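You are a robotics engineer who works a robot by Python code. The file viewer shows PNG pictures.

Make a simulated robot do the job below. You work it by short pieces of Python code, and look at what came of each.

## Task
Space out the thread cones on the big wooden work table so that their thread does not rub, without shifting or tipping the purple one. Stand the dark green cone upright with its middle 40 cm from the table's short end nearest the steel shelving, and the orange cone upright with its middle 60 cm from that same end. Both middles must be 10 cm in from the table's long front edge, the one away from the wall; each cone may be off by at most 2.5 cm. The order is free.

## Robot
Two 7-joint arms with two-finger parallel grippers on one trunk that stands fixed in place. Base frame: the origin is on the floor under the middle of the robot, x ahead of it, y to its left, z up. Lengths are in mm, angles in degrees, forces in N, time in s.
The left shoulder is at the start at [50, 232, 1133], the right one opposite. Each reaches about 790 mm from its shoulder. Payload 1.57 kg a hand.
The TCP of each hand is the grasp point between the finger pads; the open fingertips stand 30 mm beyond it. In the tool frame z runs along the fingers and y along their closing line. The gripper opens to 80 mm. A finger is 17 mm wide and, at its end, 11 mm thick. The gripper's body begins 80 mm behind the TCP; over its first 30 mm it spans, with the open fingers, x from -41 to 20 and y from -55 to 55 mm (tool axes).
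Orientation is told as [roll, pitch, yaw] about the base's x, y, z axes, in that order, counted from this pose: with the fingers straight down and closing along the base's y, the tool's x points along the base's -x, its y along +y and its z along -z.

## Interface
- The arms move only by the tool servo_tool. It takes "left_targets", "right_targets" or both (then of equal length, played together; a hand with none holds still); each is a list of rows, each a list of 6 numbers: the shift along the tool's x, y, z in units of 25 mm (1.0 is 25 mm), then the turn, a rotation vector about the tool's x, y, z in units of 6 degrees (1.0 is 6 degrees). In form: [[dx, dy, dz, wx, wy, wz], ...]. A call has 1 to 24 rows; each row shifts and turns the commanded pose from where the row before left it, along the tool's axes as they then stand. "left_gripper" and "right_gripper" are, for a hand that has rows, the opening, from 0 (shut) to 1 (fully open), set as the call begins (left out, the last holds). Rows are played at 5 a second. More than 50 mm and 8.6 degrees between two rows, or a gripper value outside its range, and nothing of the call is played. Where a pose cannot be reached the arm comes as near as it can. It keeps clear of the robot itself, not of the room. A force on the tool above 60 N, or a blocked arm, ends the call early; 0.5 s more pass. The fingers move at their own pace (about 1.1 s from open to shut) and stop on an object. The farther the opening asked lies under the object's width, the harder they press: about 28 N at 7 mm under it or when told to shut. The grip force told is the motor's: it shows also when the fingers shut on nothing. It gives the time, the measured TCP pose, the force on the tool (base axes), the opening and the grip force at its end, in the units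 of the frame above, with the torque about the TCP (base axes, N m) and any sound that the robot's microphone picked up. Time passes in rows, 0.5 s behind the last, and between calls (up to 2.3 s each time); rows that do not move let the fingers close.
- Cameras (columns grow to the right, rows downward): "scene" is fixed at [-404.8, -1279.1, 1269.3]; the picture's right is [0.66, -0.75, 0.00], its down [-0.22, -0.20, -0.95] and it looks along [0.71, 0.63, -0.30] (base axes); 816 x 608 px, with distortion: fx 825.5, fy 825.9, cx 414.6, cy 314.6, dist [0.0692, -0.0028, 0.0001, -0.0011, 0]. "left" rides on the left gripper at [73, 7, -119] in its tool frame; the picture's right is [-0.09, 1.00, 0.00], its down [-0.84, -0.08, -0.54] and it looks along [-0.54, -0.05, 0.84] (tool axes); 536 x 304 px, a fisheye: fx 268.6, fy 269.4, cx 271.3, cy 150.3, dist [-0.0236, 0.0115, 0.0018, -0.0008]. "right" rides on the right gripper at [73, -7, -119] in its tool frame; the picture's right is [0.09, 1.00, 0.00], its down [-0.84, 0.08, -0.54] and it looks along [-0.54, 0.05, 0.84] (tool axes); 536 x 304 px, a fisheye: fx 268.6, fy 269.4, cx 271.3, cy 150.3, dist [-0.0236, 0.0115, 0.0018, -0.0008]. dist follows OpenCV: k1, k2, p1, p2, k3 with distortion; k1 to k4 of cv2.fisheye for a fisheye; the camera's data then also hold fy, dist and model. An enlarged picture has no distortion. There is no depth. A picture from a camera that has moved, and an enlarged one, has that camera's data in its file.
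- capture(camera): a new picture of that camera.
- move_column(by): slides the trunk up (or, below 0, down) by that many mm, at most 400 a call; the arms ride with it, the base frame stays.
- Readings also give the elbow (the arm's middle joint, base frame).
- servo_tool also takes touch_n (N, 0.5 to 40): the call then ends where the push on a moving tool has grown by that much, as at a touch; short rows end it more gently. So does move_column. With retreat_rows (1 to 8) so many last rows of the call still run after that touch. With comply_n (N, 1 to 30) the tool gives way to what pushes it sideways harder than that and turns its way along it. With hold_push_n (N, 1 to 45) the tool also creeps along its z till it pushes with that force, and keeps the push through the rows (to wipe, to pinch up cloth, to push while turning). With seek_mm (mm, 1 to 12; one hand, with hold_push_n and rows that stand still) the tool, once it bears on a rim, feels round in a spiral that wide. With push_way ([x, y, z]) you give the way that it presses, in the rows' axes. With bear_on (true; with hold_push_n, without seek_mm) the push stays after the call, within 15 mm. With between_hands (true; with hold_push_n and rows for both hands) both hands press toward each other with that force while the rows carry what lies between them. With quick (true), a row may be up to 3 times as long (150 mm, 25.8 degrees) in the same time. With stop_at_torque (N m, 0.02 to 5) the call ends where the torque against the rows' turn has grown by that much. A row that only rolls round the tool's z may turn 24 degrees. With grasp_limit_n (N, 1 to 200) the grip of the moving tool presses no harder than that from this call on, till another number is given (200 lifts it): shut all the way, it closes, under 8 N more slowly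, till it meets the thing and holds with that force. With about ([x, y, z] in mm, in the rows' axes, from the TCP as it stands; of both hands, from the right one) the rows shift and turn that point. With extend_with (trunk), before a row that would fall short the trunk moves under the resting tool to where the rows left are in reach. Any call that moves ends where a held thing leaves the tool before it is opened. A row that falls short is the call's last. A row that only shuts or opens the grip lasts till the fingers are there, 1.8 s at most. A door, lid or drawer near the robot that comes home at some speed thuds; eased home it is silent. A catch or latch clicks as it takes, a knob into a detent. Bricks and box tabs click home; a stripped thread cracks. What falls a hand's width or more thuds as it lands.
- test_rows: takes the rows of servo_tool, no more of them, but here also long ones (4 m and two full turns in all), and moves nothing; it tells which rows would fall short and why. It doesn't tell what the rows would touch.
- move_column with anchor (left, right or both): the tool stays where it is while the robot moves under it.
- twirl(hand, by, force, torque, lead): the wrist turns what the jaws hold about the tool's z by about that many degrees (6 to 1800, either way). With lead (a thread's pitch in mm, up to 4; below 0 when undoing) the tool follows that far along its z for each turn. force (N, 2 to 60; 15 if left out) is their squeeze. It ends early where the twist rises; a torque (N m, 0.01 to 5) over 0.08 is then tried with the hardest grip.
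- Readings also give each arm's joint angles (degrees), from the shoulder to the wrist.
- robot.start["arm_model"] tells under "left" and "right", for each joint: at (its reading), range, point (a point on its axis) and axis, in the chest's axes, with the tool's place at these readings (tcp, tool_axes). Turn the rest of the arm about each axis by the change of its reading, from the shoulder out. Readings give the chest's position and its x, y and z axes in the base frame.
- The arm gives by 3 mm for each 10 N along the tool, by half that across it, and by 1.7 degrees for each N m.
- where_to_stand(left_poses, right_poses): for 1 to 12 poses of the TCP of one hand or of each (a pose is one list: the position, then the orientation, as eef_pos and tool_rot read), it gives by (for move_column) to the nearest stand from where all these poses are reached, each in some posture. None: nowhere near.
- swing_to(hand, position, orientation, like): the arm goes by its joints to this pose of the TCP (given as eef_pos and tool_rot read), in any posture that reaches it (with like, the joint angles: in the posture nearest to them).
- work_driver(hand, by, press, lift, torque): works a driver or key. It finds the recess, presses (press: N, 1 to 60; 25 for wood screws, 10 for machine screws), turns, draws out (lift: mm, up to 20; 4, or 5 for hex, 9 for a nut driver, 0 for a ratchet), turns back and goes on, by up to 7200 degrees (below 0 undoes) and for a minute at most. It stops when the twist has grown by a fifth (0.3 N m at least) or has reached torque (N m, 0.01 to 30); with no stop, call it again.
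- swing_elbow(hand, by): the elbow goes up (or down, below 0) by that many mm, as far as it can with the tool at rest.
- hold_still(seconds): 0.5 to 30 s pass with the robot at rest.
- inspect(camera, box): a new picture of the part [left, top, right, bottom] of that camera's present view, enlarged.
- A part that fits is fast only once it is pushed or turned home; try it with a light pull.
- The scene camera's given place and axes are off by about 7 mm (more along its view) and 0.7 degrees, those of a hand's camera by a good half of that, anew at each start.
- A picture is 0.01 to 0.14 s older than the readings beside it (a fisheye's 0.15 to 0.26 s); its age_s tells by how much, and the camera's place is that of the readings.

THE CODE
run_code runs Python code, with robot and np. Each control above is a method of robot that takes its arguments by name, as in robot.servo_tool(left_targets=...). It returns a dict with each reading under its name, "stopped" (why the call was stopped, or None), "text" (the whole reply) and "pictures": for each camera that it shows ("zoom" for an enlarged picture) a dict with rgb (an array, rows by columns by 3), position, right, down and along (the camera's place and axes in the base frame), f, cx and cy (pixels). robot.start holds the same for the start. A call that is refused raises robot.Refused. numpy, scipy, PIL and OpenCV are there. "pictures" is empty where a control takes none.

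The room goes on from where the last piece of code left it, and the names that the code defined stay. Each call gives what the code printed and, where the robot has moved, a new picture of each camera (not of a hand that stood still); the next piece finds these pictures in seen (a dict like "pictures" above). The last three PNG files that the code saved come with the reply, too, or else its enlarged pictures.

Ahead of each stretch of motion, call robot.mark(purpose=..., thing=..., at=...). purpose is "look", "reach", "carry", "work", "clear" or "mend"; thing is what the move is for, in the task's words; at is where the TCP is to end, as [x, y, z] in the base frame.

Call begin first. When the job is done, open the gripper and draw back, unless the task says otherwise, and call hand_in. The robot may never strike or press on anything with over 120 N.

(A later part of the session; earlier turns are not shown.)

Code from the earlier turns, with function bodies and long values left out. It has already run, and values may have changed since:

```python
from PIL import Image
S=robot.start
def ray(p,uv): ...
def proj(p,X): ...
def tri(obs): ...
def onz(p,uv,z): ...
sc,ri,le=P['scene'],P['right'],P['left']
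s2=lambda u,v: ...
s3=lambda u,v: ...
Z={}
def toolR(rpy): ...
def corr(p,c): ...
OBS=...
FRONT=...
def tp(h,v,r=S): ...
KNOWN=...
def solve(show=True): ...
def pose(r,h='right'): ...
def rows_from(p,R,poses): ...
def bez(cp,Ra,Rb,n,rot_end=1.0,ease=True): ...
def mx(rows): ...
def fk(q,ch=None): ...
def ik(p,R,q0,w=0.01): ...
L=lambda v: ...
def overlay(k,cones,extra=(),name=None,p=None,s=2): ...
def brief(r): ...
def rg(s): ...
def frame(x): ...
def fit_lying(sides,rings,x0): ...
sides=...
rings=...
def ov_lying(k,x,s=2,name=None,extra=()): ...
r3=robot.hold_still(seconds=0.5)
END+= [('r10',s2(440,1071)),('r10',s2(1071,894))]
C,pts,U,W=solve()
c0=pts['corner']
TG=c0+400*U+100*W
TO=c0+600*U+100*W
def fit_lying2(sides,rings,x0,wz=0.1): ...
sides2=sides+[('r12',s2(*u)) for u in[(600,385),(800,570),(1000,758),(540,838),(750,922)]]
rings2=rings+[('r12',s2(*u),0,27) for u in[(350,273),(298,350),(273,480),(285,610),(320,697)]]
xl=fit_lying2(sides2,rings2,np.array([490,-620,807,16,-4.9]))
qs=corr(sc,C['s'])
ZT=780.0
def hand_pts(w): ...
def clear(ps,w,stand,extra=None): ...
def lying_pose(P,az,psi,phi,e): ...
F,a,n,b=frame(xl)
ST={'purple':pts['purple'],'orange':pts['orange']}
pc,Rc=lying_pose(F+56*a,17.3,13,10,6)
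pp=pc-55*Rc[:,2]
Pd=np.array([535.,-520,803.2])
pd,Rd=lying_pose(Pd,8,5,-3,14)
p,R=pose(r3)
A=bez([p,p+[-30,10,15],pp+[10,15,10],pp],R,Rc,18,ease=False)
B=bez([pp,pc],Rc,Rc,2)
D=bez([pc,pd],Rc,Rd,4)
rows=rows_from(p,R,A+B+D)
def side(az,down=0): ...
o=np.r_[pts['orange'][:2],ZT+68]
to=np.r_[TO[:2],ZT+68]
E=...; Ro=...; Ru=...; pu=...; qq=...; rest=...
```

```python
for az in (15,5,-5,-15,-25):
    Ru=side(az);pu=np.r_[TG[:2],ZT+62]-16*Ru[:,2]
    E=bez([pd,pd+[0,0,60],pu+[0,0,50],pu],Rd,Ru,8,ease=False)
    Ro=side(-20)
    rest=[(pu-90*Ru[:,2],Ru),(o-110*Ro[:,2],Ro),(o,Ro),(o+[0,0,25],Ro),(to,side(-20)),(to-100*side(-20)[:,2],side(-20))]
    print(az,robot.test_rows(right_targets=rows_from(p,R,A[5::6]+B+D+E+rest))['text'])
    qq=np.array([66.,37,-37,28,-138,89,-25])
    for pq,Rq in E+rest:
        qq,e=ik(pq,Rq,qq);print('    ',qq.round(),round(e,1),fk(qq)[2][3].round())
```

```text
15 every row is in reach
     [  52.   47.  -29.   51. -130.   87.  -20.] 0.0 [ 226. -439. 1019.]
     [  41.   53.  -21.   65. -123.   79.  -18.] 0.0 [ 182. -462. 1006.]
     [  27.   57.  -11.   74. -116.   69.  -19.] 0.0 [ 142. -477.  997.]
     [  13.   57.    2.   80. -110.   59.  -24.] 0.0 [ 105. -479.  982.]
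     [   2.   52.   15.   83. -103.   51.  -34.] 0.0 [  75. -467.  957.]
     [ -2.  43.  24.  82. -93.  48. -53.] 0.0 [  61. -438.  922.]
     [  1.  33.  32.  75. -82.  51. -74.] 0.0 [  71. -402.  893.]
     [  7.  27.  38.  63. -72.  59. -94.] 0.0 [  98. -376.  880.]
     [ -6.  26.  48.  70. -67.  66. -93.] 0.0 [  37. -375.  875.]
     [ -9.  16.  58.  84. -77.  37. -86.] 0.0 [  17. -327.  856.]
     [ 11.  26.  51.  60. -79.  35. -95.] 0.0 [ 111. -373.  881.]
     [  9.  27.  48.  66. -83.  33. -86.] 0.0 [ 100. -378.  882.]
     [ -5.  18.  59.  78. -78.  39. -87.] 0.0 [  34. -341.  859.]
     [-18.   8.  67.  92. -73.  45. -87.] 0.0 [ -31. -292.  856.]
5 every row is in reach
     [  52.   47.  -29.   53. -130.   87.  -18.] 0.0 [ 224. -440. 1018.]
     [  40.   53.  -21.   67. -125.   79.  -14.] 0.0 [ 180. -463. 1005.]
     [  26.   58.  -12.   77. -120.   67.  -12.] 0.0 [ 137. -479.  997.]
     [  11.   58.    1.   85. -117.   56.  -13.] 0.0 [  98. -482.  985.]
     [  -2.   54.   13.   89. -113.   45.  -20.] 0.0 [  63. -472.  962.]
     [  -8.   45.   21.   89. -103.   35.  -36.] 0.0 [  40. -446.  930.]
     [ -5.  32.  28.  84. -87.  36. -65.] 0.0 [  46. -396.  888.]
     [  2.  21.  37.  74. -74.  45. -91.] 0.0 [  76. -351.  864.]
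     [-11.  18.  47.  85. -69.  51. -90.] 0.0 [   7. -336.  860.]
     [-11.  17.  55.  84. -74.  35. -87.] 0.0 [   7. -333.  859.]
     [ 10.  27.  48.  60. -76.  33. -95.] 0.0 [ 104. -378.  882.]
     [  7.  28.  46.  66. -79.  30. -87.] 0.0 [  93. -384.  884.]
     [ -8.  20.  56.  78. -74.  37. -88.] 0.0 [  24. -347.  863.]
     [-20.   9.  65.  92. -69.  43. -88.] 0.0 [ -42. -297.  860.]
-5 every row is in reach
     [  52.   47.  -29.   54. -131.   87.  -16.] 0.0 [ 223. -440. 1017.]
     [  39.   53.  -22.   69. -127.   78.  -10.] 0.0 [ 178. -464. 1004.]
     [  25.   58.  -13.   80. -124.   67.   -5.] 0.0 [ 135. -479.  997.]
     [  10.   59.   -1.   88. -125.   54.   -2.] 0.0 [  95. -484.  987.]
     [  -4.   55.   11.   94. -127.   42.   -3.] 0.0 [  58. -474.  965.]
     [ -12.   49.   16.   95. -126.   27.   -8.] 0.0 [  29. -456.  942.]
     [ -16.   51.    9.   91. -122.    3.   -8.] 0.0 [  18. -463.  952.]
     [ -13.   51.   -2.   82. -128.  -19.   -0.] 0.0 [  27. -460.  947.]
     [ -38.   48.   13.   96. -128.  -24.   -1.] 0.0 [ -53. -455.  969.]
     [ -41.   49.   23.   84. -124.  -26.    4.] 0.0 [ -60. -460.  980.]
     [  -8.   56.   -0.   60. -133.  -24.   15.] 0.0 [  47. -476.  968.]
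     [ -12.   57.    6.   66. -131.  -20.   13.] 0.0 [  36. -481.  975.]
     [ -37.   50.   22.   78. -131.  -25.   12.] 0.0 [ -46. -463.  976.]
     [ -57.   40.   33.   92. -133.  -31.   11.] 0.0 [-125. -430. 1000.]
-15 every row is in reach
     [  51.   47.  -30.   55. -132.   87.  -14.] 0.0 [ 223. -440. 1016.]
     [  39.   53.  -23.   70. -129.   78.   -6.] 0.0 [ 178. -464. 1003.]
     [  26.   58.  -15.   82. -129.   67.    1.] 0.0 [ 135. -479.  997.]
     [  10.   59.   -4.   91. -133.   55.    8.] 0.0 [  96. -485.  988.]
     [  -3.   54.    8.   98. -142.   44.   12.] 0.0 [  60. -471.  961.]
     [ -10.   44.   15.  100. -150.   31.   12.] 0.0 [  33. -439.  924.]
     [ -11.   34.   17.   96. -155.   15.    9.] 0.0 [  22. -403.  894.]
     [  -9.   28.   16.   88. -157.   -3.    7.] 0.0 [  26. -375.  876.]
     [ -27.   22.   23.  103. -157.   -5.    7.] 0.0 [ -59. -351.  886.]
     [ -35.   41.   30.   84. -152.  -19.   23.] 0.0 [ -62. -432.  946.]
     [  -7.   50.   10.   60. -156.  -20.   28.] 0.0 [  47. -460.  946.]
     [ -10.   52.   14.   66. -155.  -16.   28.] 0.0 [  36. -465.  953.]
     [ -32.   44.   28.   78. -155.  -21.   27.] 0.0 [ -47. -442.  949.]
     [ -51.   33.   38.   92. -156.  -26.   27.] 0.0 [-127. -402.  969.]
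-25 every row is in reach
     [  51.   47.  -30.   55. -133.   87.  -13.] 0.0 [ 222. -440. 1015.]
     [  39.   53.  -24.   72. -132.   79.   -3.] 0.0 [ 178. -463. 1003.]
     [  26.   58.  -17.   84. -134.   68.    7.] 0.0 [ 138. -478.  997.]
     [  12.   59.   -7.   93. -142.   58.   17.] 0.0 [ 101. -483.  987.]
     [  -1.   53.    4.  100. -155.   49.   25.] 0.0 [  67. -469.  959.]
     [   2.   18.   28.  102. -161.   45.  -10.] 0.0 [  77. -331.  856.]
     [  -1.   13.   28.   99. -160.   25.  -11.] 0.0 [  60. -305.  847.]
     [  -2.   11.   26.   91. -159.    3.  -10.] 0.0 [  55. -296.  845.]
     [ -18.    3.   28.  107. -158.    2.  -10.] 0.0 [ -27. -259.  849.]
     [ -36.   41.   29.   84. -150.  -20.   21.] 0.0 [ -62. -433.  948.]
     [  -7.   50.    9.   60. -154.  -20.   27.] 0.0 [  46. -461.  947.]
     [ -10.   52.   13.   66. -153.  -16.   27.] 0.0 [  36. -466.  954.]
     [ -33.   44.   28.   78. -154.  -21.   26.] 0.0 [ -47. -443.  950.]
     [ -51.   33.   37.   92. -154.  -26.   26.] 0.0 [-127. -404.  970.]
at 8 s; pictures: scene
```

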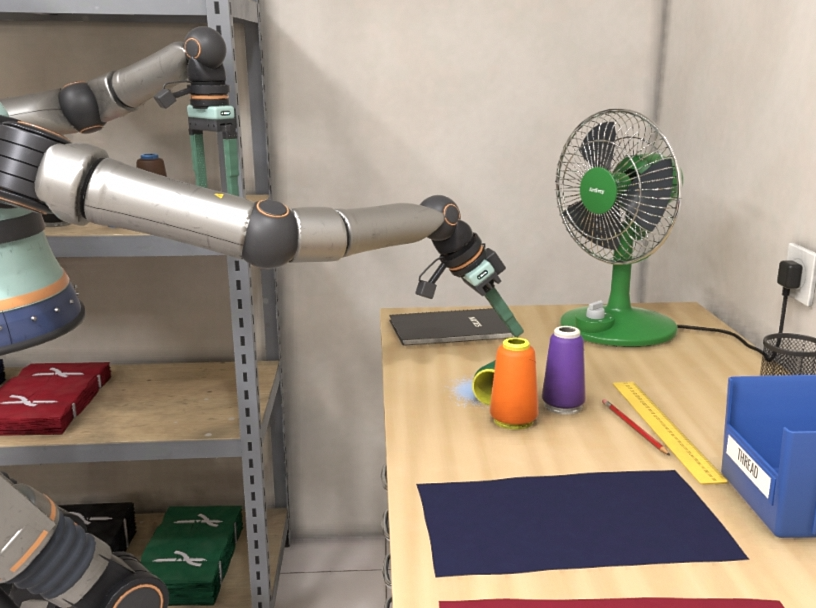

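```python
p,R=pose(r3)
A=bez([p,p+[-30,10,15],pp+[10,15,10],pp],R,Rc,18,ease=False)
rows=rows_from(p,R,A)
robot.mark(purpose='mend',thing='dark green cone',at=L(pc))
r4=robot.servo_tool(right_targets=rows,right_gripper=1);brief(r4)
Z['r13']=robot.capture(camera='right')['pictures']['right']
Z['s8']=robot.inspect(camera='scene',box=[400,270,620,450])['pictures']['zoom']
tips=[pc+Rc@np.array([x,y,30]) for x in(8.5,-8.5) for y in(40,51,-40,-51)]
ov_lying('r13',xl,3,extra=tips+[pts['purple'],pts['orange']]);ov_lying('s8',xl,extra=tips)
```

```text
{'stopped': None, 'clock': 12.2, 'right_eef_pos': [526.8, -589.3, 878.3], 'right_tool_rot': [13.1, 9.9, -160.6], 'right_ft_force': [0.7, -0.3, -0.3], 'right_wrist_torque': [0.02, -0.01, -0.03], 'right_gripper_width': 79.9, 'right_grip_force': 0.1, 'right_joint angles': [55.7, 53.7, -30.7, 51.1, -129.6, 83.9, -34.4], 'right_elbow': [210.1, -462.7, 1046.9], "right joints allow a turn about the tool's z of": [220.0, -140.0], 'chest position': [-1.0, 0.3, 1133.2]}
at 12 s; pictures: scene, right, r13.png, s8.png
```

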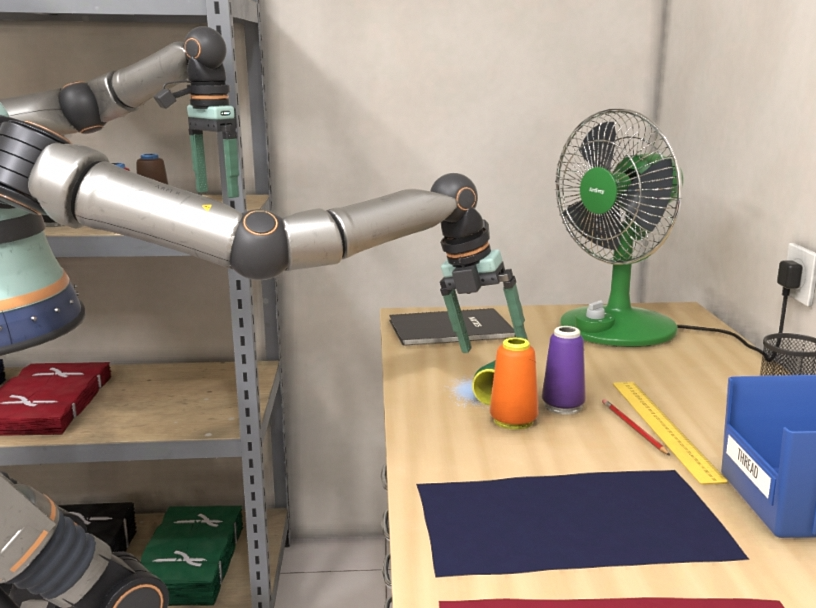

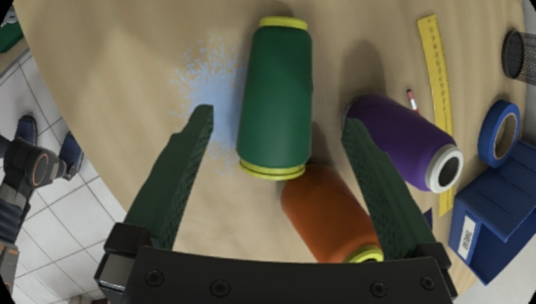

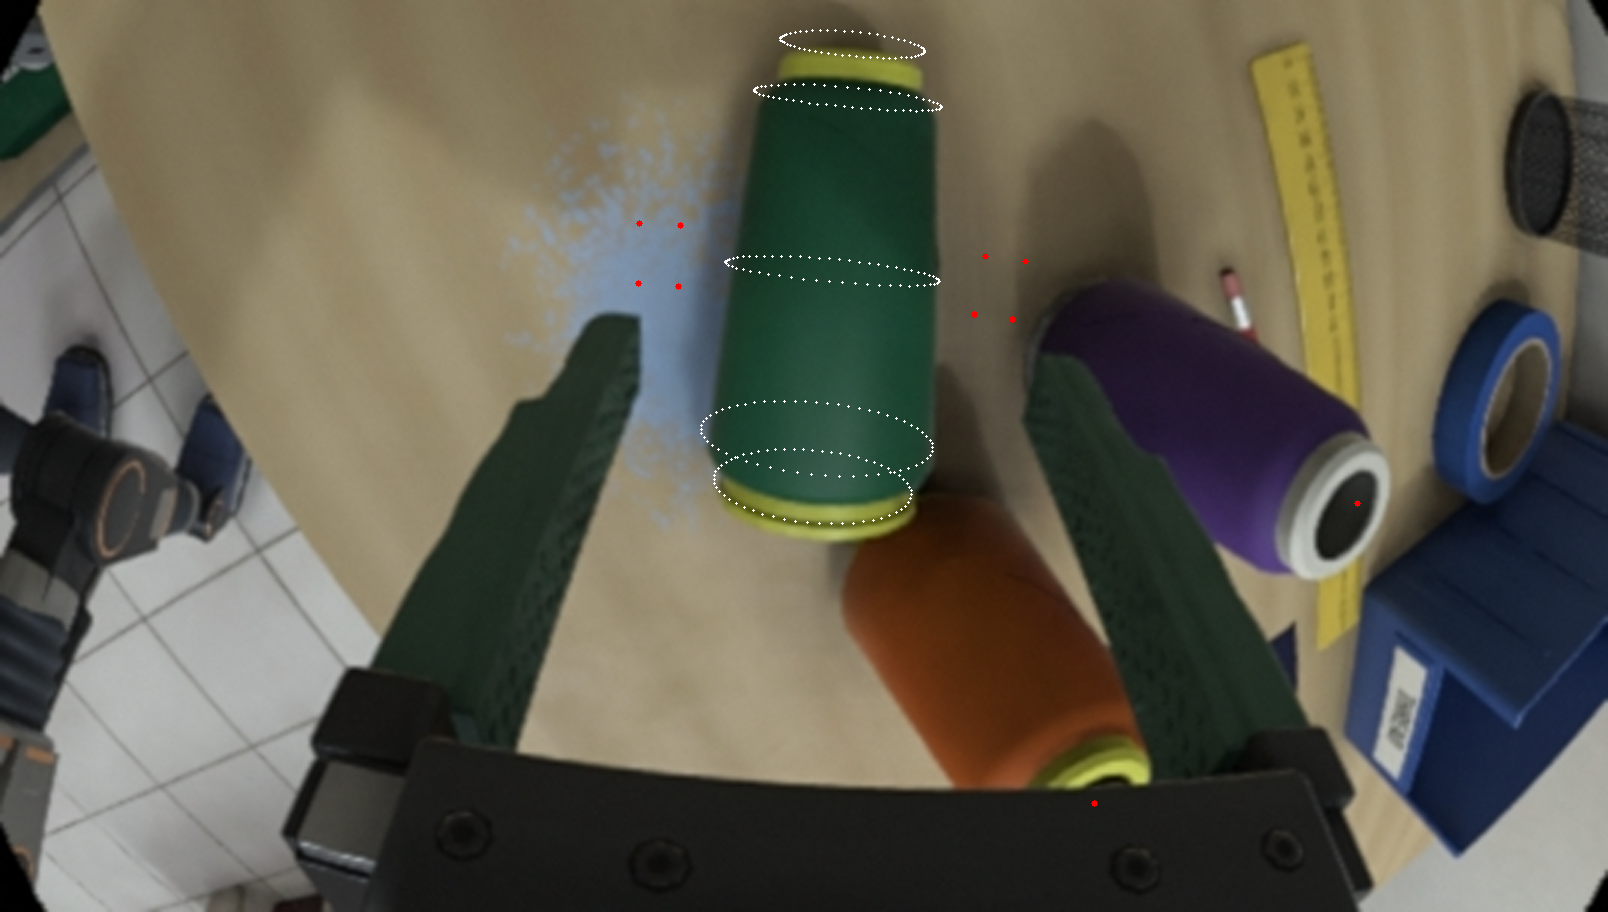

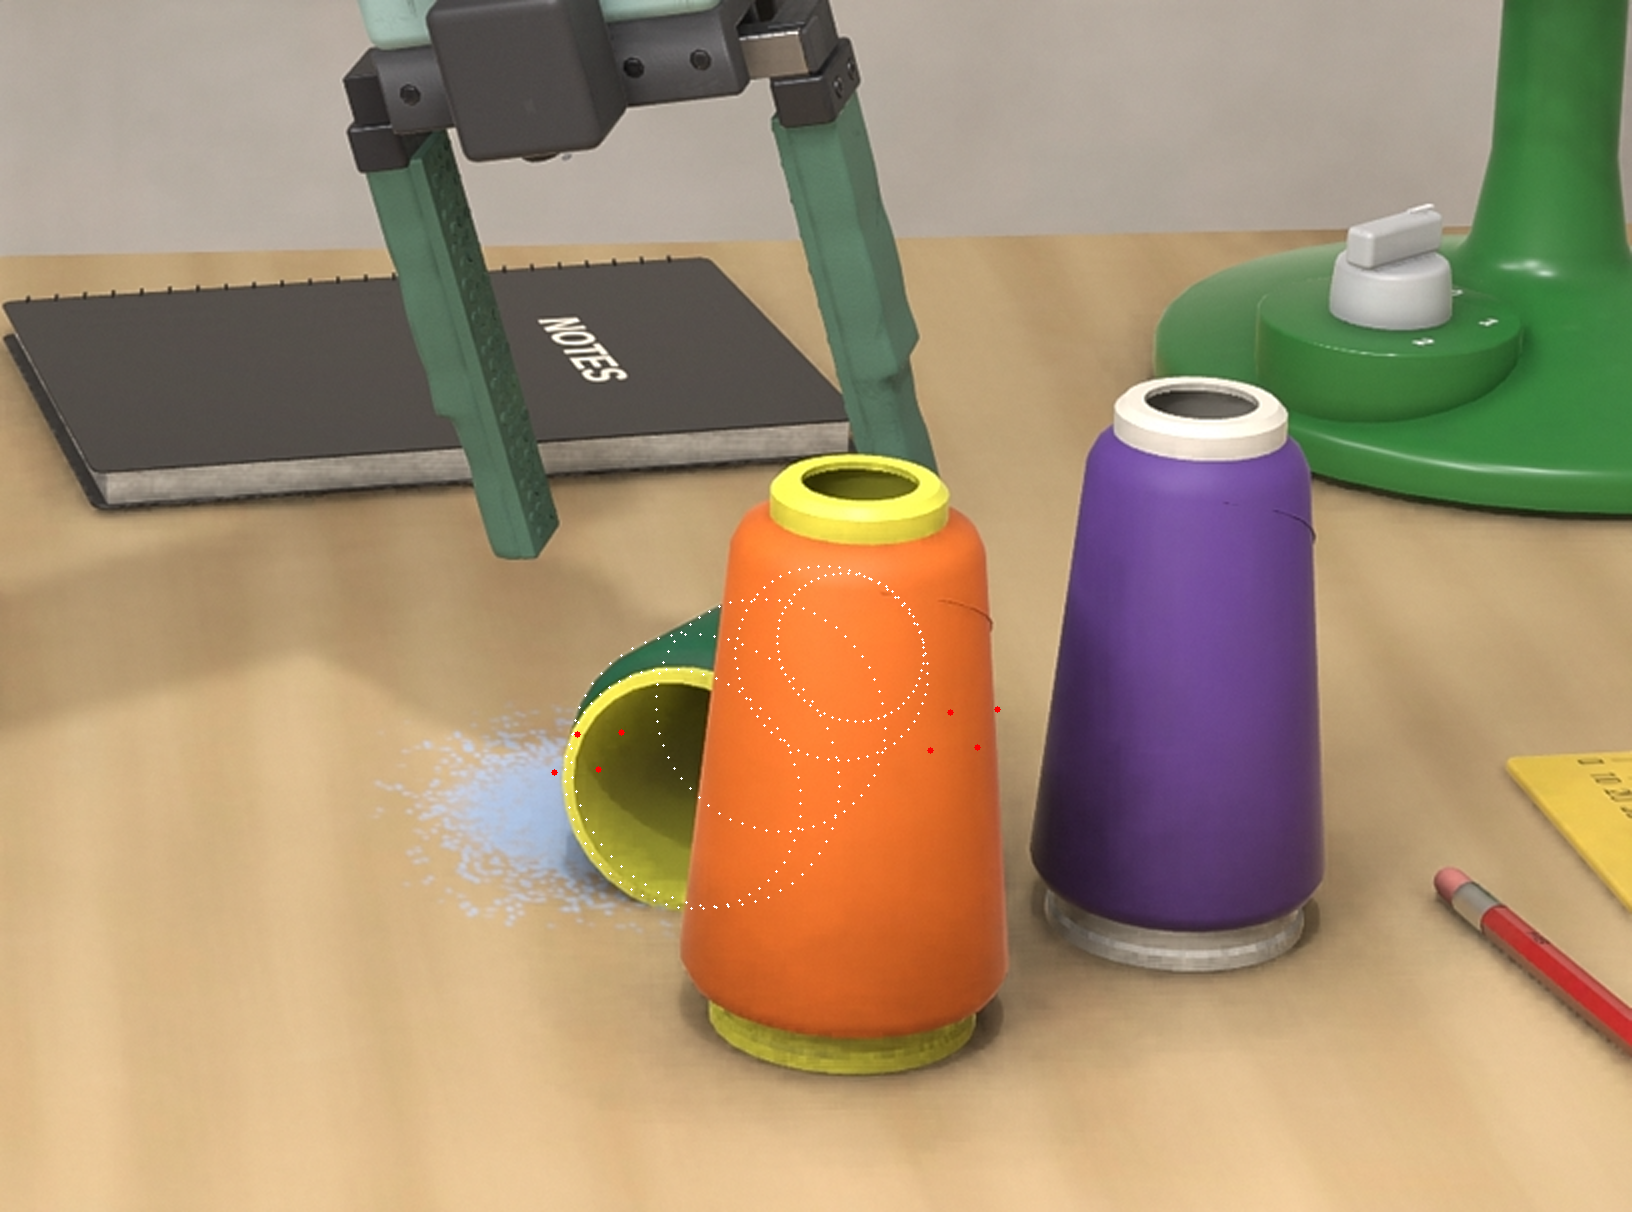

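```python
Z['r14']=robot.inspect(camera='right',box=[180,5,370,195])['pictures']['zoom']
Z['r15']=robot.inspect(camera='right',box=[400,130,500,240])['pictures']['zoom']
Z['r16']=robot.inspect(camera='right',box=[390,0,470,100])['pictures']['zoom']
for k in ('r14','r15','r16'): Image.fromarray(Z[k]['rgb']).resize((1072,1072),Image.BICUBIC).save(k+'.png')
```

```text
at 12 s; pictures: r14.png, r15.png, r16.png
```

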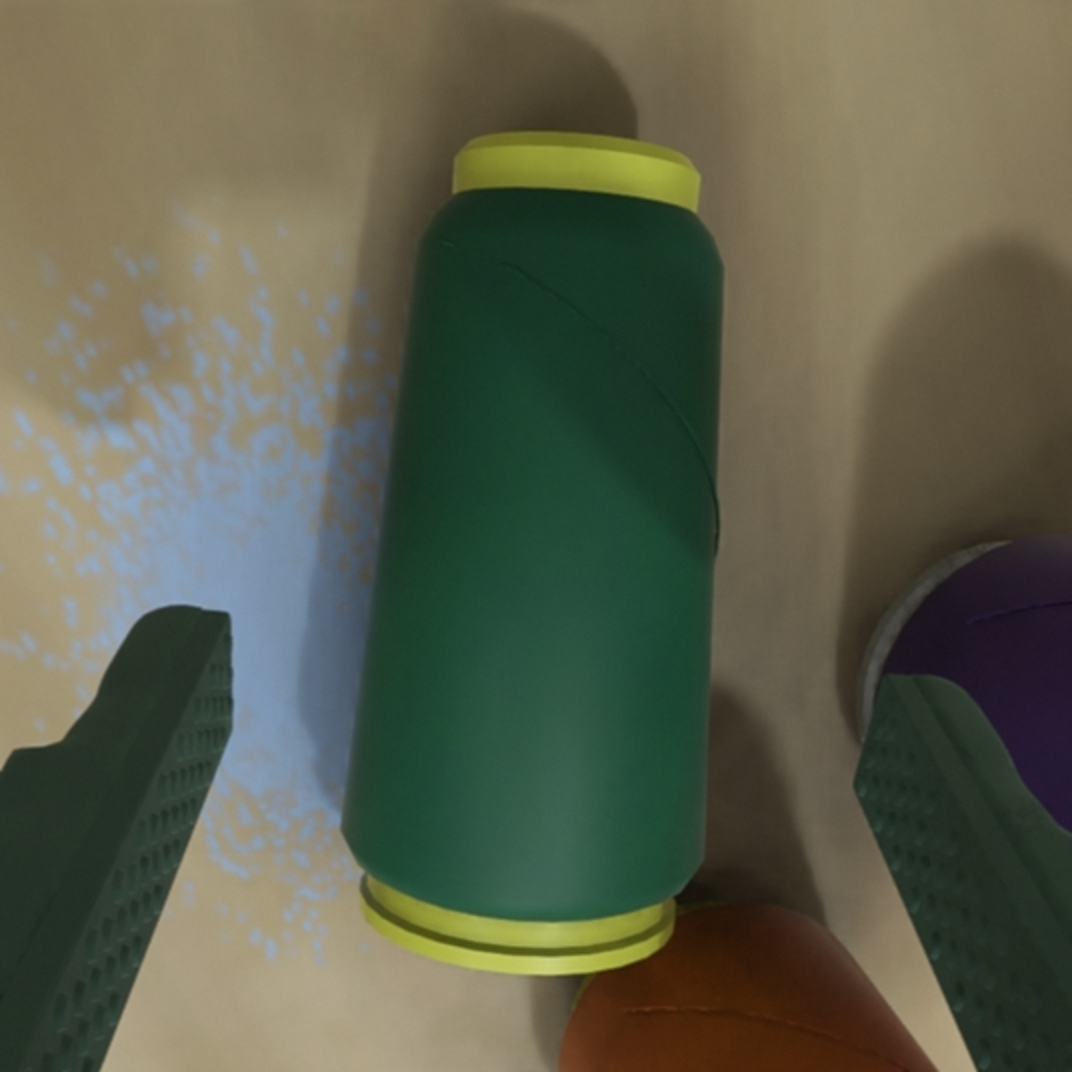

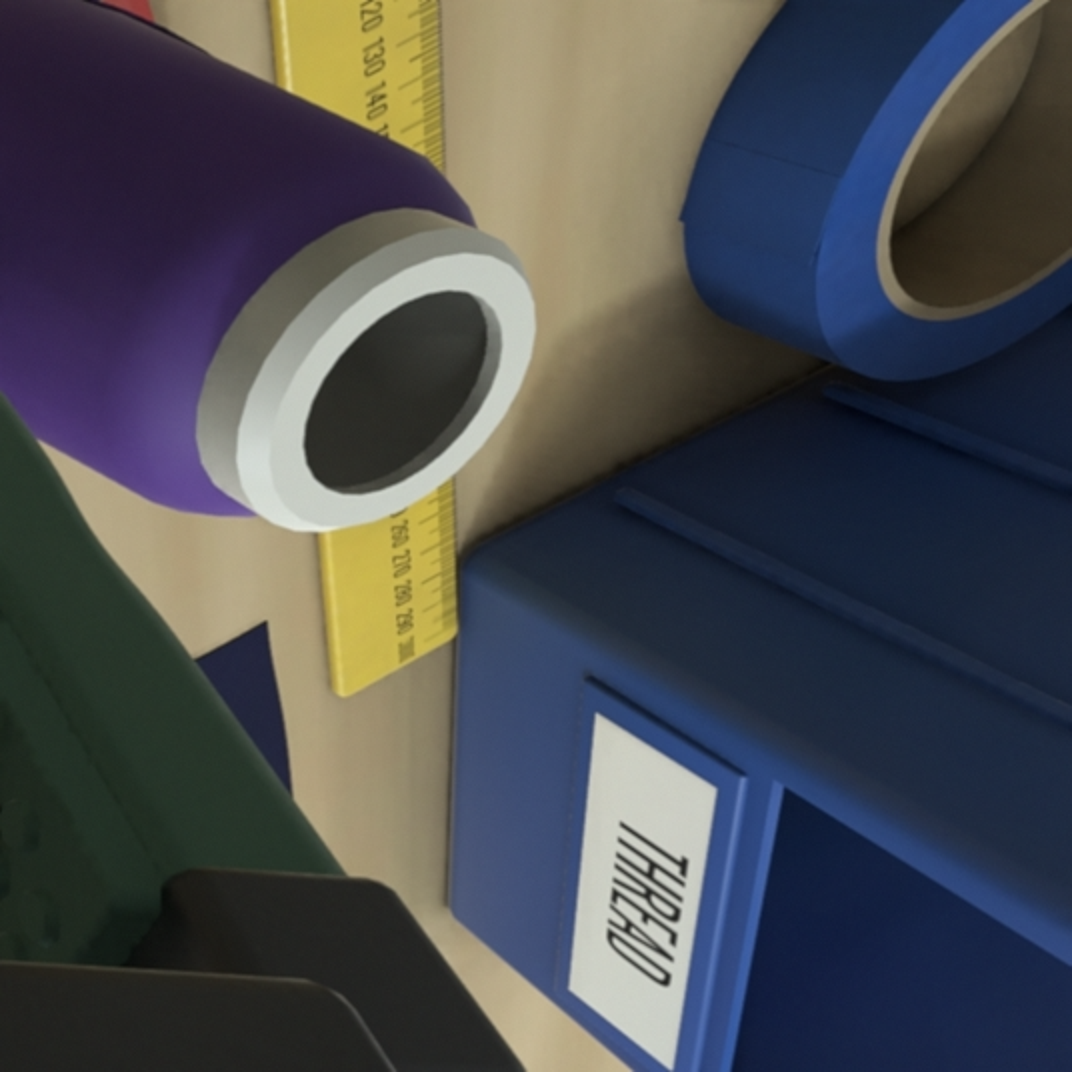

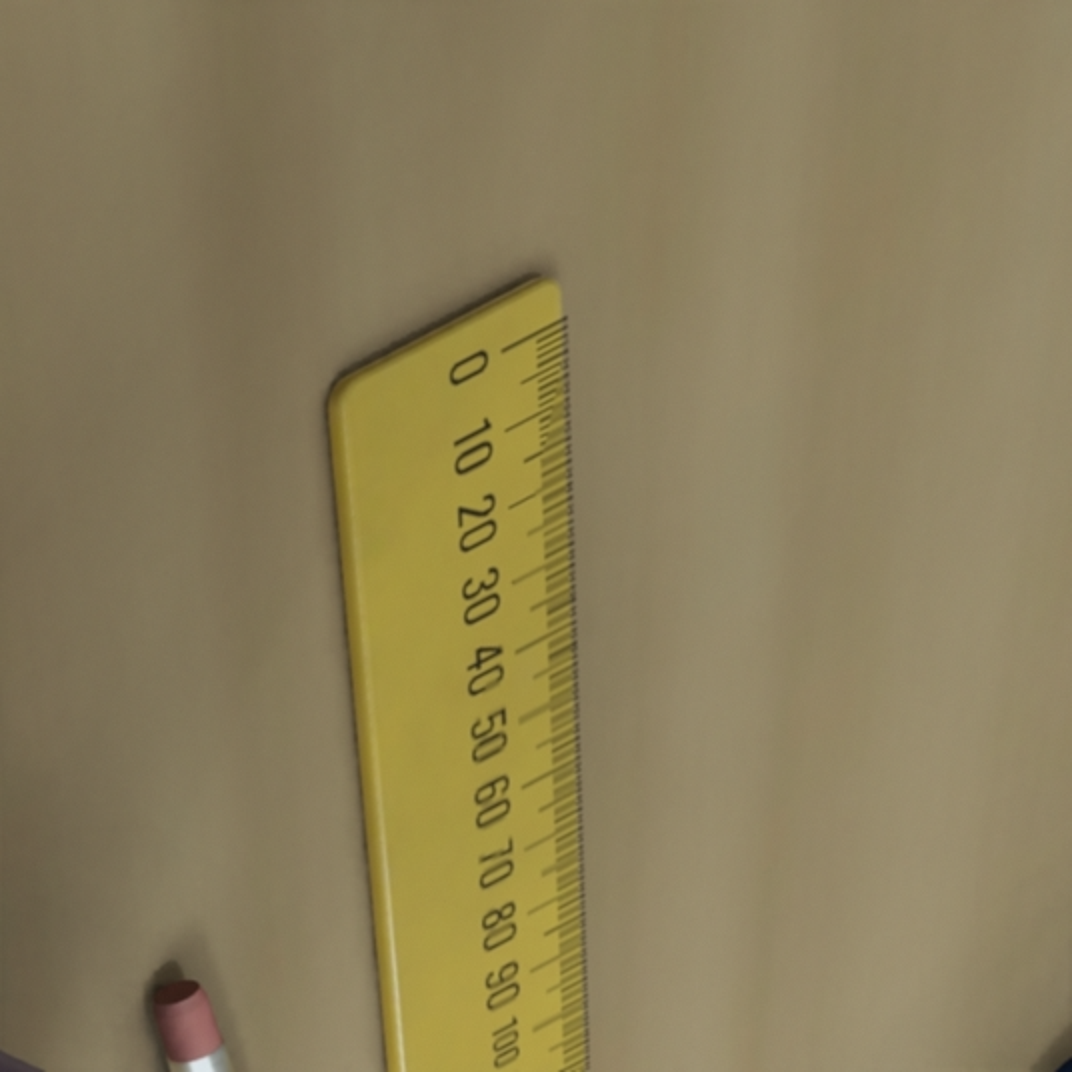

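```python
OBS['purple'].append(('r15',s2(402,393)));OBS['ru0'].append(('r16',s2(332,387)));OBS['ru1'].append(('r16',s2(557,273)));OBS['m0'].append(('r16',s2(468,368)))
OBS['cloth'].append(('r15',s2(268,620)));OBS['ru2'].append(('r15',s2(339,698)));OBS['m300'].append(('r15',s2(406,651)));OBS['lab1'].append(('r15',s2(717,786)));OBS['lab2'].append(('r15',s2(595,712)))
KNOWN+=[('s8',s2(537,558),tp('right',[-8.5,-40,30],r4)),('s8',s2(559,522),tp('right',[8.5,-40,30],r4)),
 ('r14',s2(231,613),tp('right',[8.5,-40,30],r4)),('r14',s2(232,728),tp('right',[-8.5,-40,30],r4)),('r14',s2(884,675),tp('right',[8.5,40,30],r4)),('r14',s2(854,785),tp('right',[-8.5,40,30],r4))]
FRONT+=[('r13',s3(385,640)),('r13',s3(88,145))]
C,pts,U,W=solve()
c0=pts['corner'];ZT=c0[2];TG=c0+400*U+100*W;TO=c0+600*U+100*W;print(TG,TO)
sides3=sides2+[('r14',s2(*u)) for u in[(418,252),(383,520),(342,825),(724,275),(713,580),(704,855)]]
rings3=rings2+[('r14',s2(*u),0,27) for u in[(363,915),(420,955),(540,975),(620,966),(670,935)]]+[('r14',s2(*u),116,18) for u in[(454,160),(701,178),(575,146)]]
xl=fit_lying2(sides3,rings3,np.array([489,-620,805,17,-4.5]))
```

```text
[[ 4.08  0.15 -6.77 -0.32 -0.64  0.07]
 [-7.93 -0.85 -1.64  0.09  0.52 -0.6 ]
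 [-0.36 -0.87 -2.29  0.24 -0.03 -0.47]] -134.8478994459252
[('ps', 1.8), ('pr', 4.2), ('pl', 1.9), ('greenr4', 1.3), ('purpler5', 2.3), ('purpler11', 3.1), ('purpler15', 1.6), ('ru0r5', 1.5), ('ru1r5', 3.0), ('ru1r9', 1.6), ('ru2r12', 1.8), ('ru2r15', 1.9), ('clothr12', 1.8), ('kns5', 1.3), ('edger13', 1.5), ('edger13', 1.6), ('edger10', 1.5)]
corner [ 724.4 -165.5  780.6] uv 0.0 0.0 sd [1.4 1.  0.8]
green [ 622.5 -553.7  898.2] uv 347.2 201.6 sd [0.8 0.5 0.7]
orange [ 464.5 -680.6  898.4] uv 548.5 179.0 sd [0.5 0.7 0.7]
purple [ 553.6 -704.6  898.5] uv 502.7 259.1 sd [0.4 0.7 0.7]
nb1 [ 591.4 -353.7  790.9] uv 227.2 38.4 sd [1.  0.8 0.9]
nb2 [ 678.2 -235.   791.2] uv 81.9 16.2 sd [1.6 1.3 1. ]
nb3 [ 756.6 -478.   791.2] uv 198.9 243.2 sd [1.5 0.5 1. ]
ru0 [ 676.3 -714.1  783. ] uv 423.0 352.8 sd [0.7 0.7 0.8]
ru1 [ 701.5 -736.8  783.2] uv 421.2 386.7 sd [0.7 0.8 0.9]
ru2 [ 469.5 -946.1  782.9] uv 733.2 369.8 sd [0.7 1.  0.8]
cloth [ 482.8 -908.   781.2] uv 696.9 352.3 sd [0.7 1.  0.8]
pen [ 509.3 -887.6  784.3] uv 663.8 356.8 sd [1.2 1.  1. ]
lab1 [ 497.1 -961.   840.9] uv 724.4 399.9 sd [0.7 1.1 0.8]
lab2 [ 496.8 -961.2  817.1] uv 724.7 399.8 sd [0.8 1.1 0.8]
m0 [ 686.5 -731.2  783.9] uv 427.9 372.1 sd [0.8 0.8 0.9]
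m300 [ 485.9 -954.6  783.7] uv 727.7 387.4 sd [0.9 1.  0.9]
ruler 300.1902033085202
[ 513.25060471 -519.57152909  780.55961707] [ 372.20517132 -661.36781155  780.55961707]
[ 488.5 -620.   807.8   17.9   -3.9] [ 0.5 -0.  -0.3 -0.3 -0.7 -0.6 -0.7 -1.  -0.7  0.1 -0.9 -0.6 -0.5 -0.
  0.1 -0.3 -0.2  0.2 -1.  -0.9 -0.7  0.5  0.7  0.5  0.1  0.2  0.1  0.5
  0.6  0.6  1.3  0.2  0.3  0.4  0.6  1.   0.3  0.4  0.7  0.8  0.5  0.6
  0.   0.8  0.1 -0.5]
at 12 s; pictures: none, as the robot has not moved
```

```python
F,a,n,b=frame(xl);ST={'purple':pts['purple'],'orange':pts['orange']}
pc,Rc=lying_pose(F+56*a+2*n,17.9,13,10,6)
Pd=np.array([526.,-521,803.6])
pd,Rd=lying_pose(Pd,9,4,-3.5,15)
p,R=pose(r4)
B=bez([p,pc],R,Rc,5);D=bez([pc,pd],Rc,Rd,10)
for nm,ps in(('B',B),('D',D)): print(nm,clear(ps,80,ST),ps[-1][0].round(1))
rows=rows_from(p,R,B+D);t=robot.test_rows(right_targets=rows)['text'];print(mx(rows),t)
cl=clear(B+D,80,ST)
if t.startswith('every') and cl['purple']>14 and cl['table']>3:
    robot.mark(purpose='mend',thing='dark green cone',at=L(pd))
    r5=robot.servo_tool(right_targets=rows);brief(r5)
    Z['r17']=robot.inspect(camera='right',box=[160,0,390,230])['pictures']['zoom']
    Z['s9']=robot.inspect(camera='scene',box=[380,290,600,450])['pictures']['zoom']
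    for k in ('r17','s9'):
        im=Image.fromarray(Z[k]['rgb']);im.resize((im.width*2,im.height*2),Image.BICUBIC).save(k+'.png')
```

```text
B {'purple': 20.4, 'orange': 27.6, 'table': 4.8} [ 535.5 -597.2  827.1]
D {'purple': 23.6, 'orange': 29.8, 'table': 4.0} [ 526.7 -519.8  818.5]
(np.float64(14.5), np.float64(2.7)) every row is in reach
{'stopped': None, 'clock': 15.6, 'right_eef_pos': [526.5, -519.7, 818.4], 'right_tool_rot': [4.0, -3.5, -171.0], 'right_ft_force': [0.6, 0.3, 0.7], 'right_wrist_torque': [0.01, 0.0, 0.02], 'right_gripper_width': 79.9, 'right_grip_force': 0.1, 'right_joint angles': [63.2, 39.7, -38.2, 33.4, -133.9, 91.4, -24.8], 'right_elbow': [269.8, -412.5, 1042.8], "right joints allow a turn about the tool's z of": [200.0, -150.0], 'chest position': [-1.1, 0.2, 1133.2]}
at 16 s; pictures: scene, right, r17.png, s9.png
```

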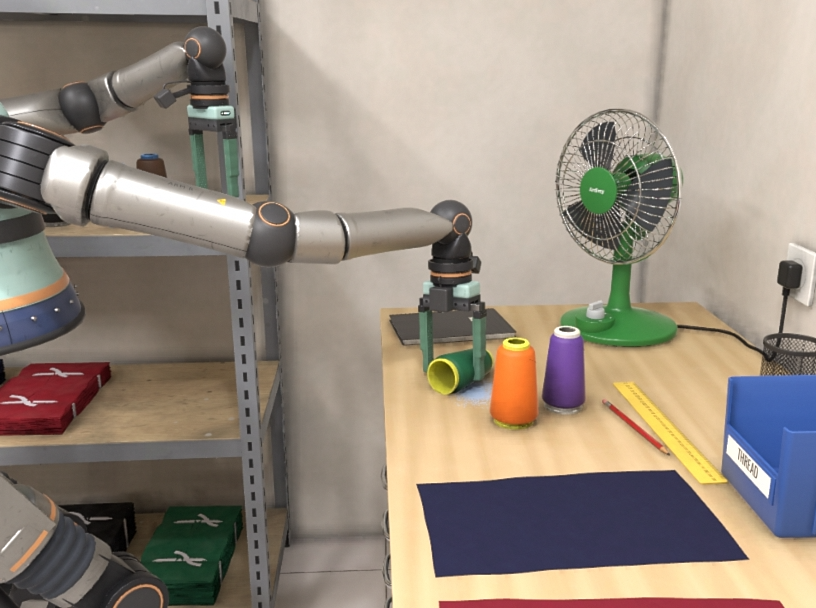

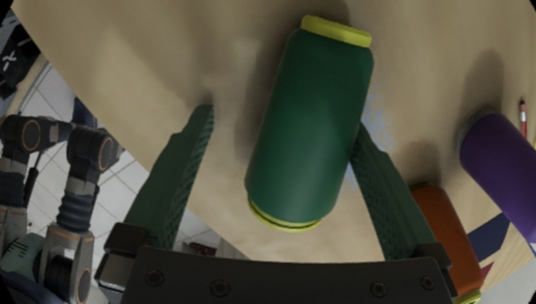

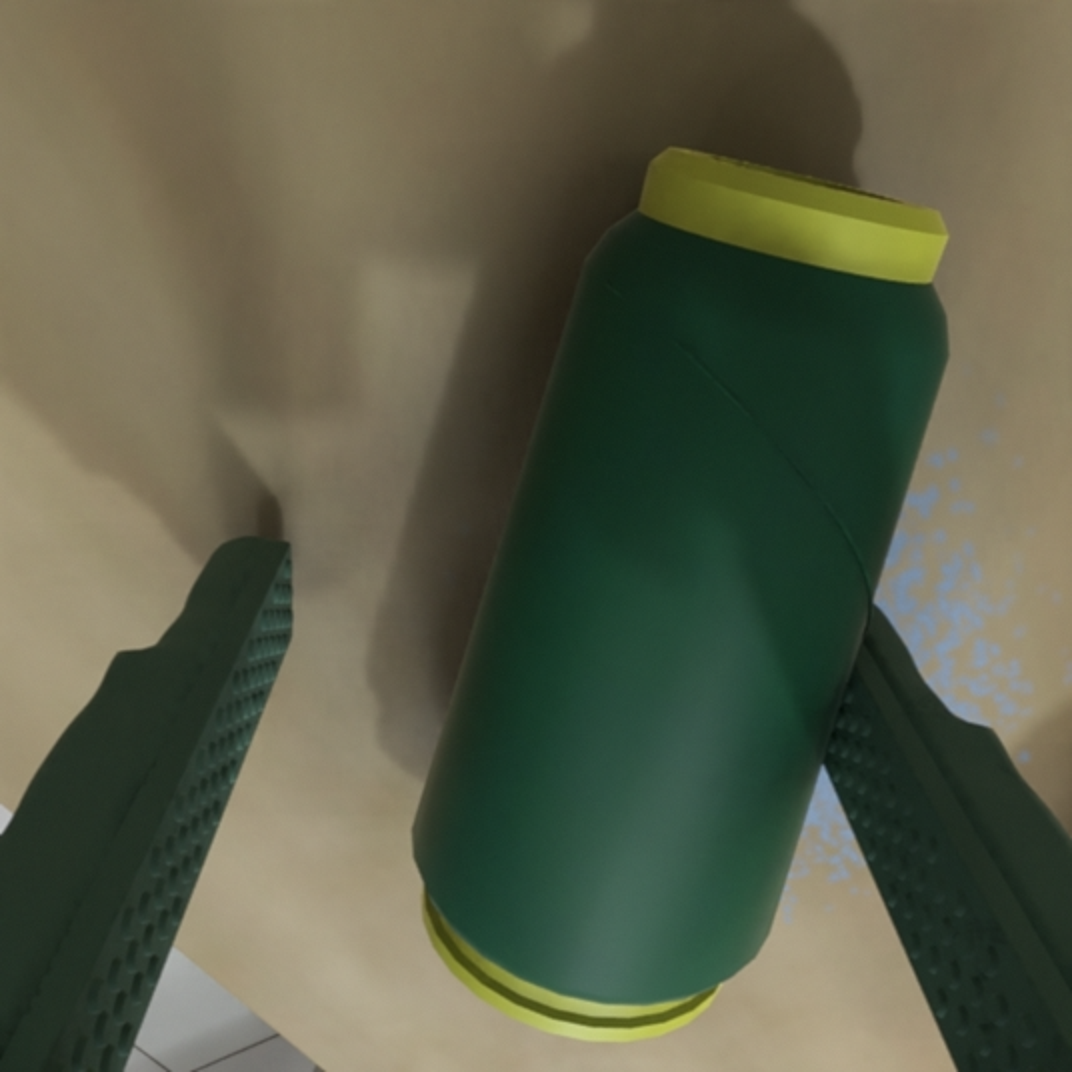

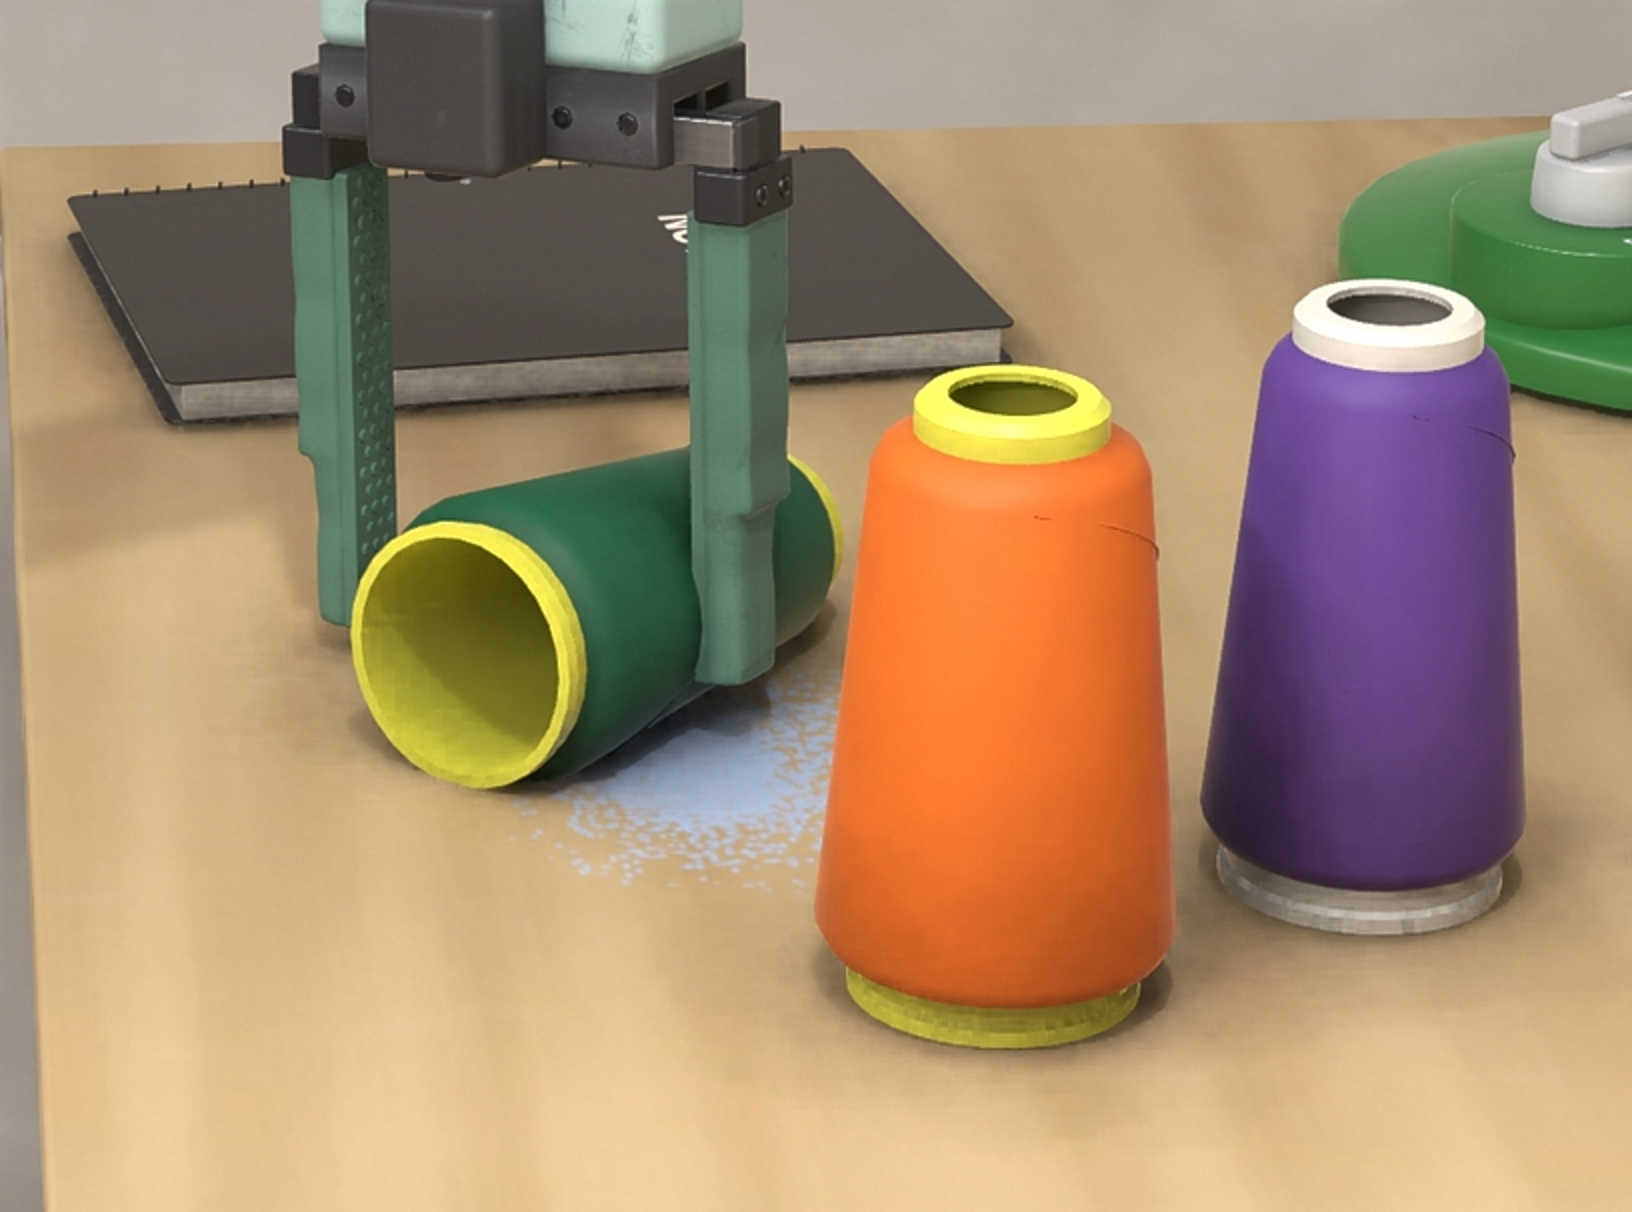

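```python
sd=[('r17',s2(*u)) for u in[(582,272),(498,550),(414,825),(947,362),(900,515),(800,845),(768,940)]]+[('s9',s2(*u)) for u in[(455,496),(570,472),(685,447),(585,768)]]
rn=[('r17',s2(*u),0,27) for u in[(424,925),(480,997),(540,1030),(620,1041),(700,1012)]]+[('r17',s2(*u),116,18) for u in[(650,163),(947,237),(800,205)]]+[('s9',s2(*u),0,27) for u in[(351,635),(378,552),(442,521),(400,755),(478,787),(574,672)]]
xl2=fit_lying2(sd,rn,np.array([472,-535,807.8,-2,-3.9]))
F,a,n,b=frame(xl2);p,R=pose(r5)
print('foot in tool',(R.T@(F-p)).round(1),'axis in tool',(R.T@a).round(3))
for s_,psi in((66,3),(66,6),(64,5)):
    pe,Re=lying_pose(F+s_*a+3*n,xl2[3],psi,-3.9,15)
    G=bez([p,pe],R,Re,3);rows=rows_from(p,R,G)
    qq,e=ik(pe,Re,np.array(r5['right_joint angles']))
    print(pe.round(1),clear(G,76,ST),qq.round(),robot.test_rows(right_targets=rows)['text'])
```

```text
[ 475.9 -539.4  807.1    3.8   -4.2] [ 0.1  0.2  0.4  0.2  0.2  0.6  0.3 -0.8 -0.6 -0.1  0.5  1.2  0.8  1.
  0.7  0.4  1.4  1.1  0.1  0.5  0.2  0.4  1.2  0.7  1.2  0.1 -0.6]
foot in tool [-52.2  10.5  15.2] axis in tool [0.996 0.089 0.019]
[ 542.4 -531.2  817.2] {'purple': 87.9, 'orange': 87.8, 'table': 3.6} [  75.   32.  -41.    8. -137.   82.  -30.] right hand would fall short: row 2, 3 (row 2: the arm is stretched; short by 3.0 mm and 1.0 degrees; the last pose is in reach with the trunk moved by -100.0 mm; with extend_with the robot looks for a place from which the rows are in reach)
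[ 542.3 -530.4  817.2] {'purple': 89.1, 'orange': 87.3, 'table': 1.1} [  75.   31.  -48.    8. -133.   81.  -28.] right hand would fall short: row 3 (row 3: the arm is stretched; short by 5.0 mm and 1.0 degrees; the last pose is in reach with the trunk moved by -50.0 mm; with extend_with the robot looks for a place from which the rows are in reach)
[ 540.3 -530.8  817.3] {'purple': 88.6, 'orange': 86.2, 'table': 2.1} [  75.   31.  -47.    8. -132.   82.  -28.] right hand would fall short: row 3 (row 3: the arm is stretched; short by 5.0 mm and 1.0 degrees; the last pose is in reach with the trunk moved by -50.0 mm; with extend_with the robot looks for a place from which the rows are in reach)
at 16 s; pictures: scene
```

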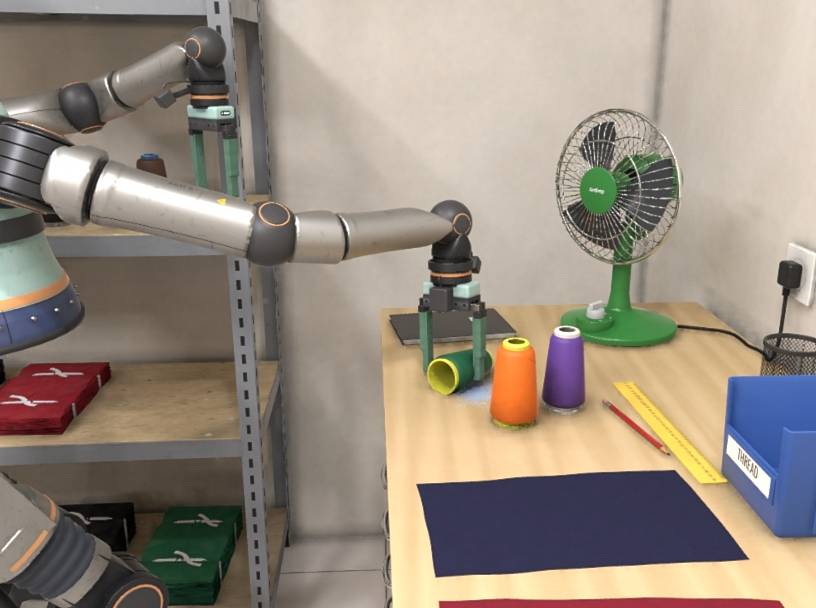

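```python
pe,Re=lying_pose(F+63*a+11*n,xl2[3]+1,3,-2.5,15)
G=bez([p,p-4*n,pe],R,Re,3);rows=rows_from(p,R,G)
qq,e=ik(pe,Re,np.array(r5['right_joint angles']))
t=robot.test_rows(right_targets=rows)['text'];print(pe.round(1),clear(G,80,ST),qq.round(),t)
if t.startswith('every'):
    robot.mark(purpose='mend',thing='dark green cone',at=L(pe))
    r=robot.servo_tool(right_targets=rows);brief(r)
    r6=robot.servo_tool(right_targets=[[0]*6],right_gripper=0.45,grasp_limit_n=7.5);brief(r6)
    Z['r18']=robot.inspect(camera='right',box=[160,0,390,230])['pictures']['zoom']
    Z['s10']=robot.inspect(camera='scene',box=[380,290,600,450])['pictures']['zoom']
    for k in ('r18','s10'):
        im=Image.fromarray(Z[k]['rgb']);im.resize((im.width*2,im.height*2),Image.BICUBIC).save(k+'.png')
```

```text
[ 538.5 -523.4  817.5] {'purple': 94.0, 'orange': 87.9, 'table': 3.9} [  73.   33.  -40.   12. -136.   84.  -29.] every row is in reach
{'stopped': None, 'clock': 16.7, 'right_eef_pos': [539.0, -522.5, 817.2], 'right_tool_rot': [3.0, -2.6, -175.3], 'right_ft_force': [1.0, 0.8, -0.3], 'right_wrist_torque': [0.02, -0.02, 0.0], 'right_gripper_width': 79.9, 'right_grip_force': 0.1, 'right_joint angles': [71.6, 33.4, -39.6, 14.5, -136.0, 85.2, -28.0], 'right_elbow': [300.0, -380.6, 1068.4], "right joints allow a turn about the tool's z of": [200.0, -140.0], 'chest position': [-1.1, 0.1, 1133.2]}
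{'stopped': None, 'clock': 19.5, 'right_eef_pos': [539.3, -522.9, 817.6], 'right_tool_rot': [2.9, -2.3, -175.4], 'right_ft_force': [0.0, 0.1, 0.1], 'right_mean force': [0.06, -0.18, 0.32], 'right_wrist_torque': [-0.03, 0.03, 0.01], 'right_gripper_width': 47.5, 'right_grip_force': 6.9, 'right_joint angles': [71.1, 34.0, -39.4, 15.8, -135.6, 85.4, -27.8], 'right_elbow': [292.9, -386.0, 1066.2], "right joints allow a turn about the tool's z of": [200.0, -140.0], 'chest position': [-1.0, 0.3, 1133.2]}
at 20 s; pictures: scene, right, r18.png, s10.png
```

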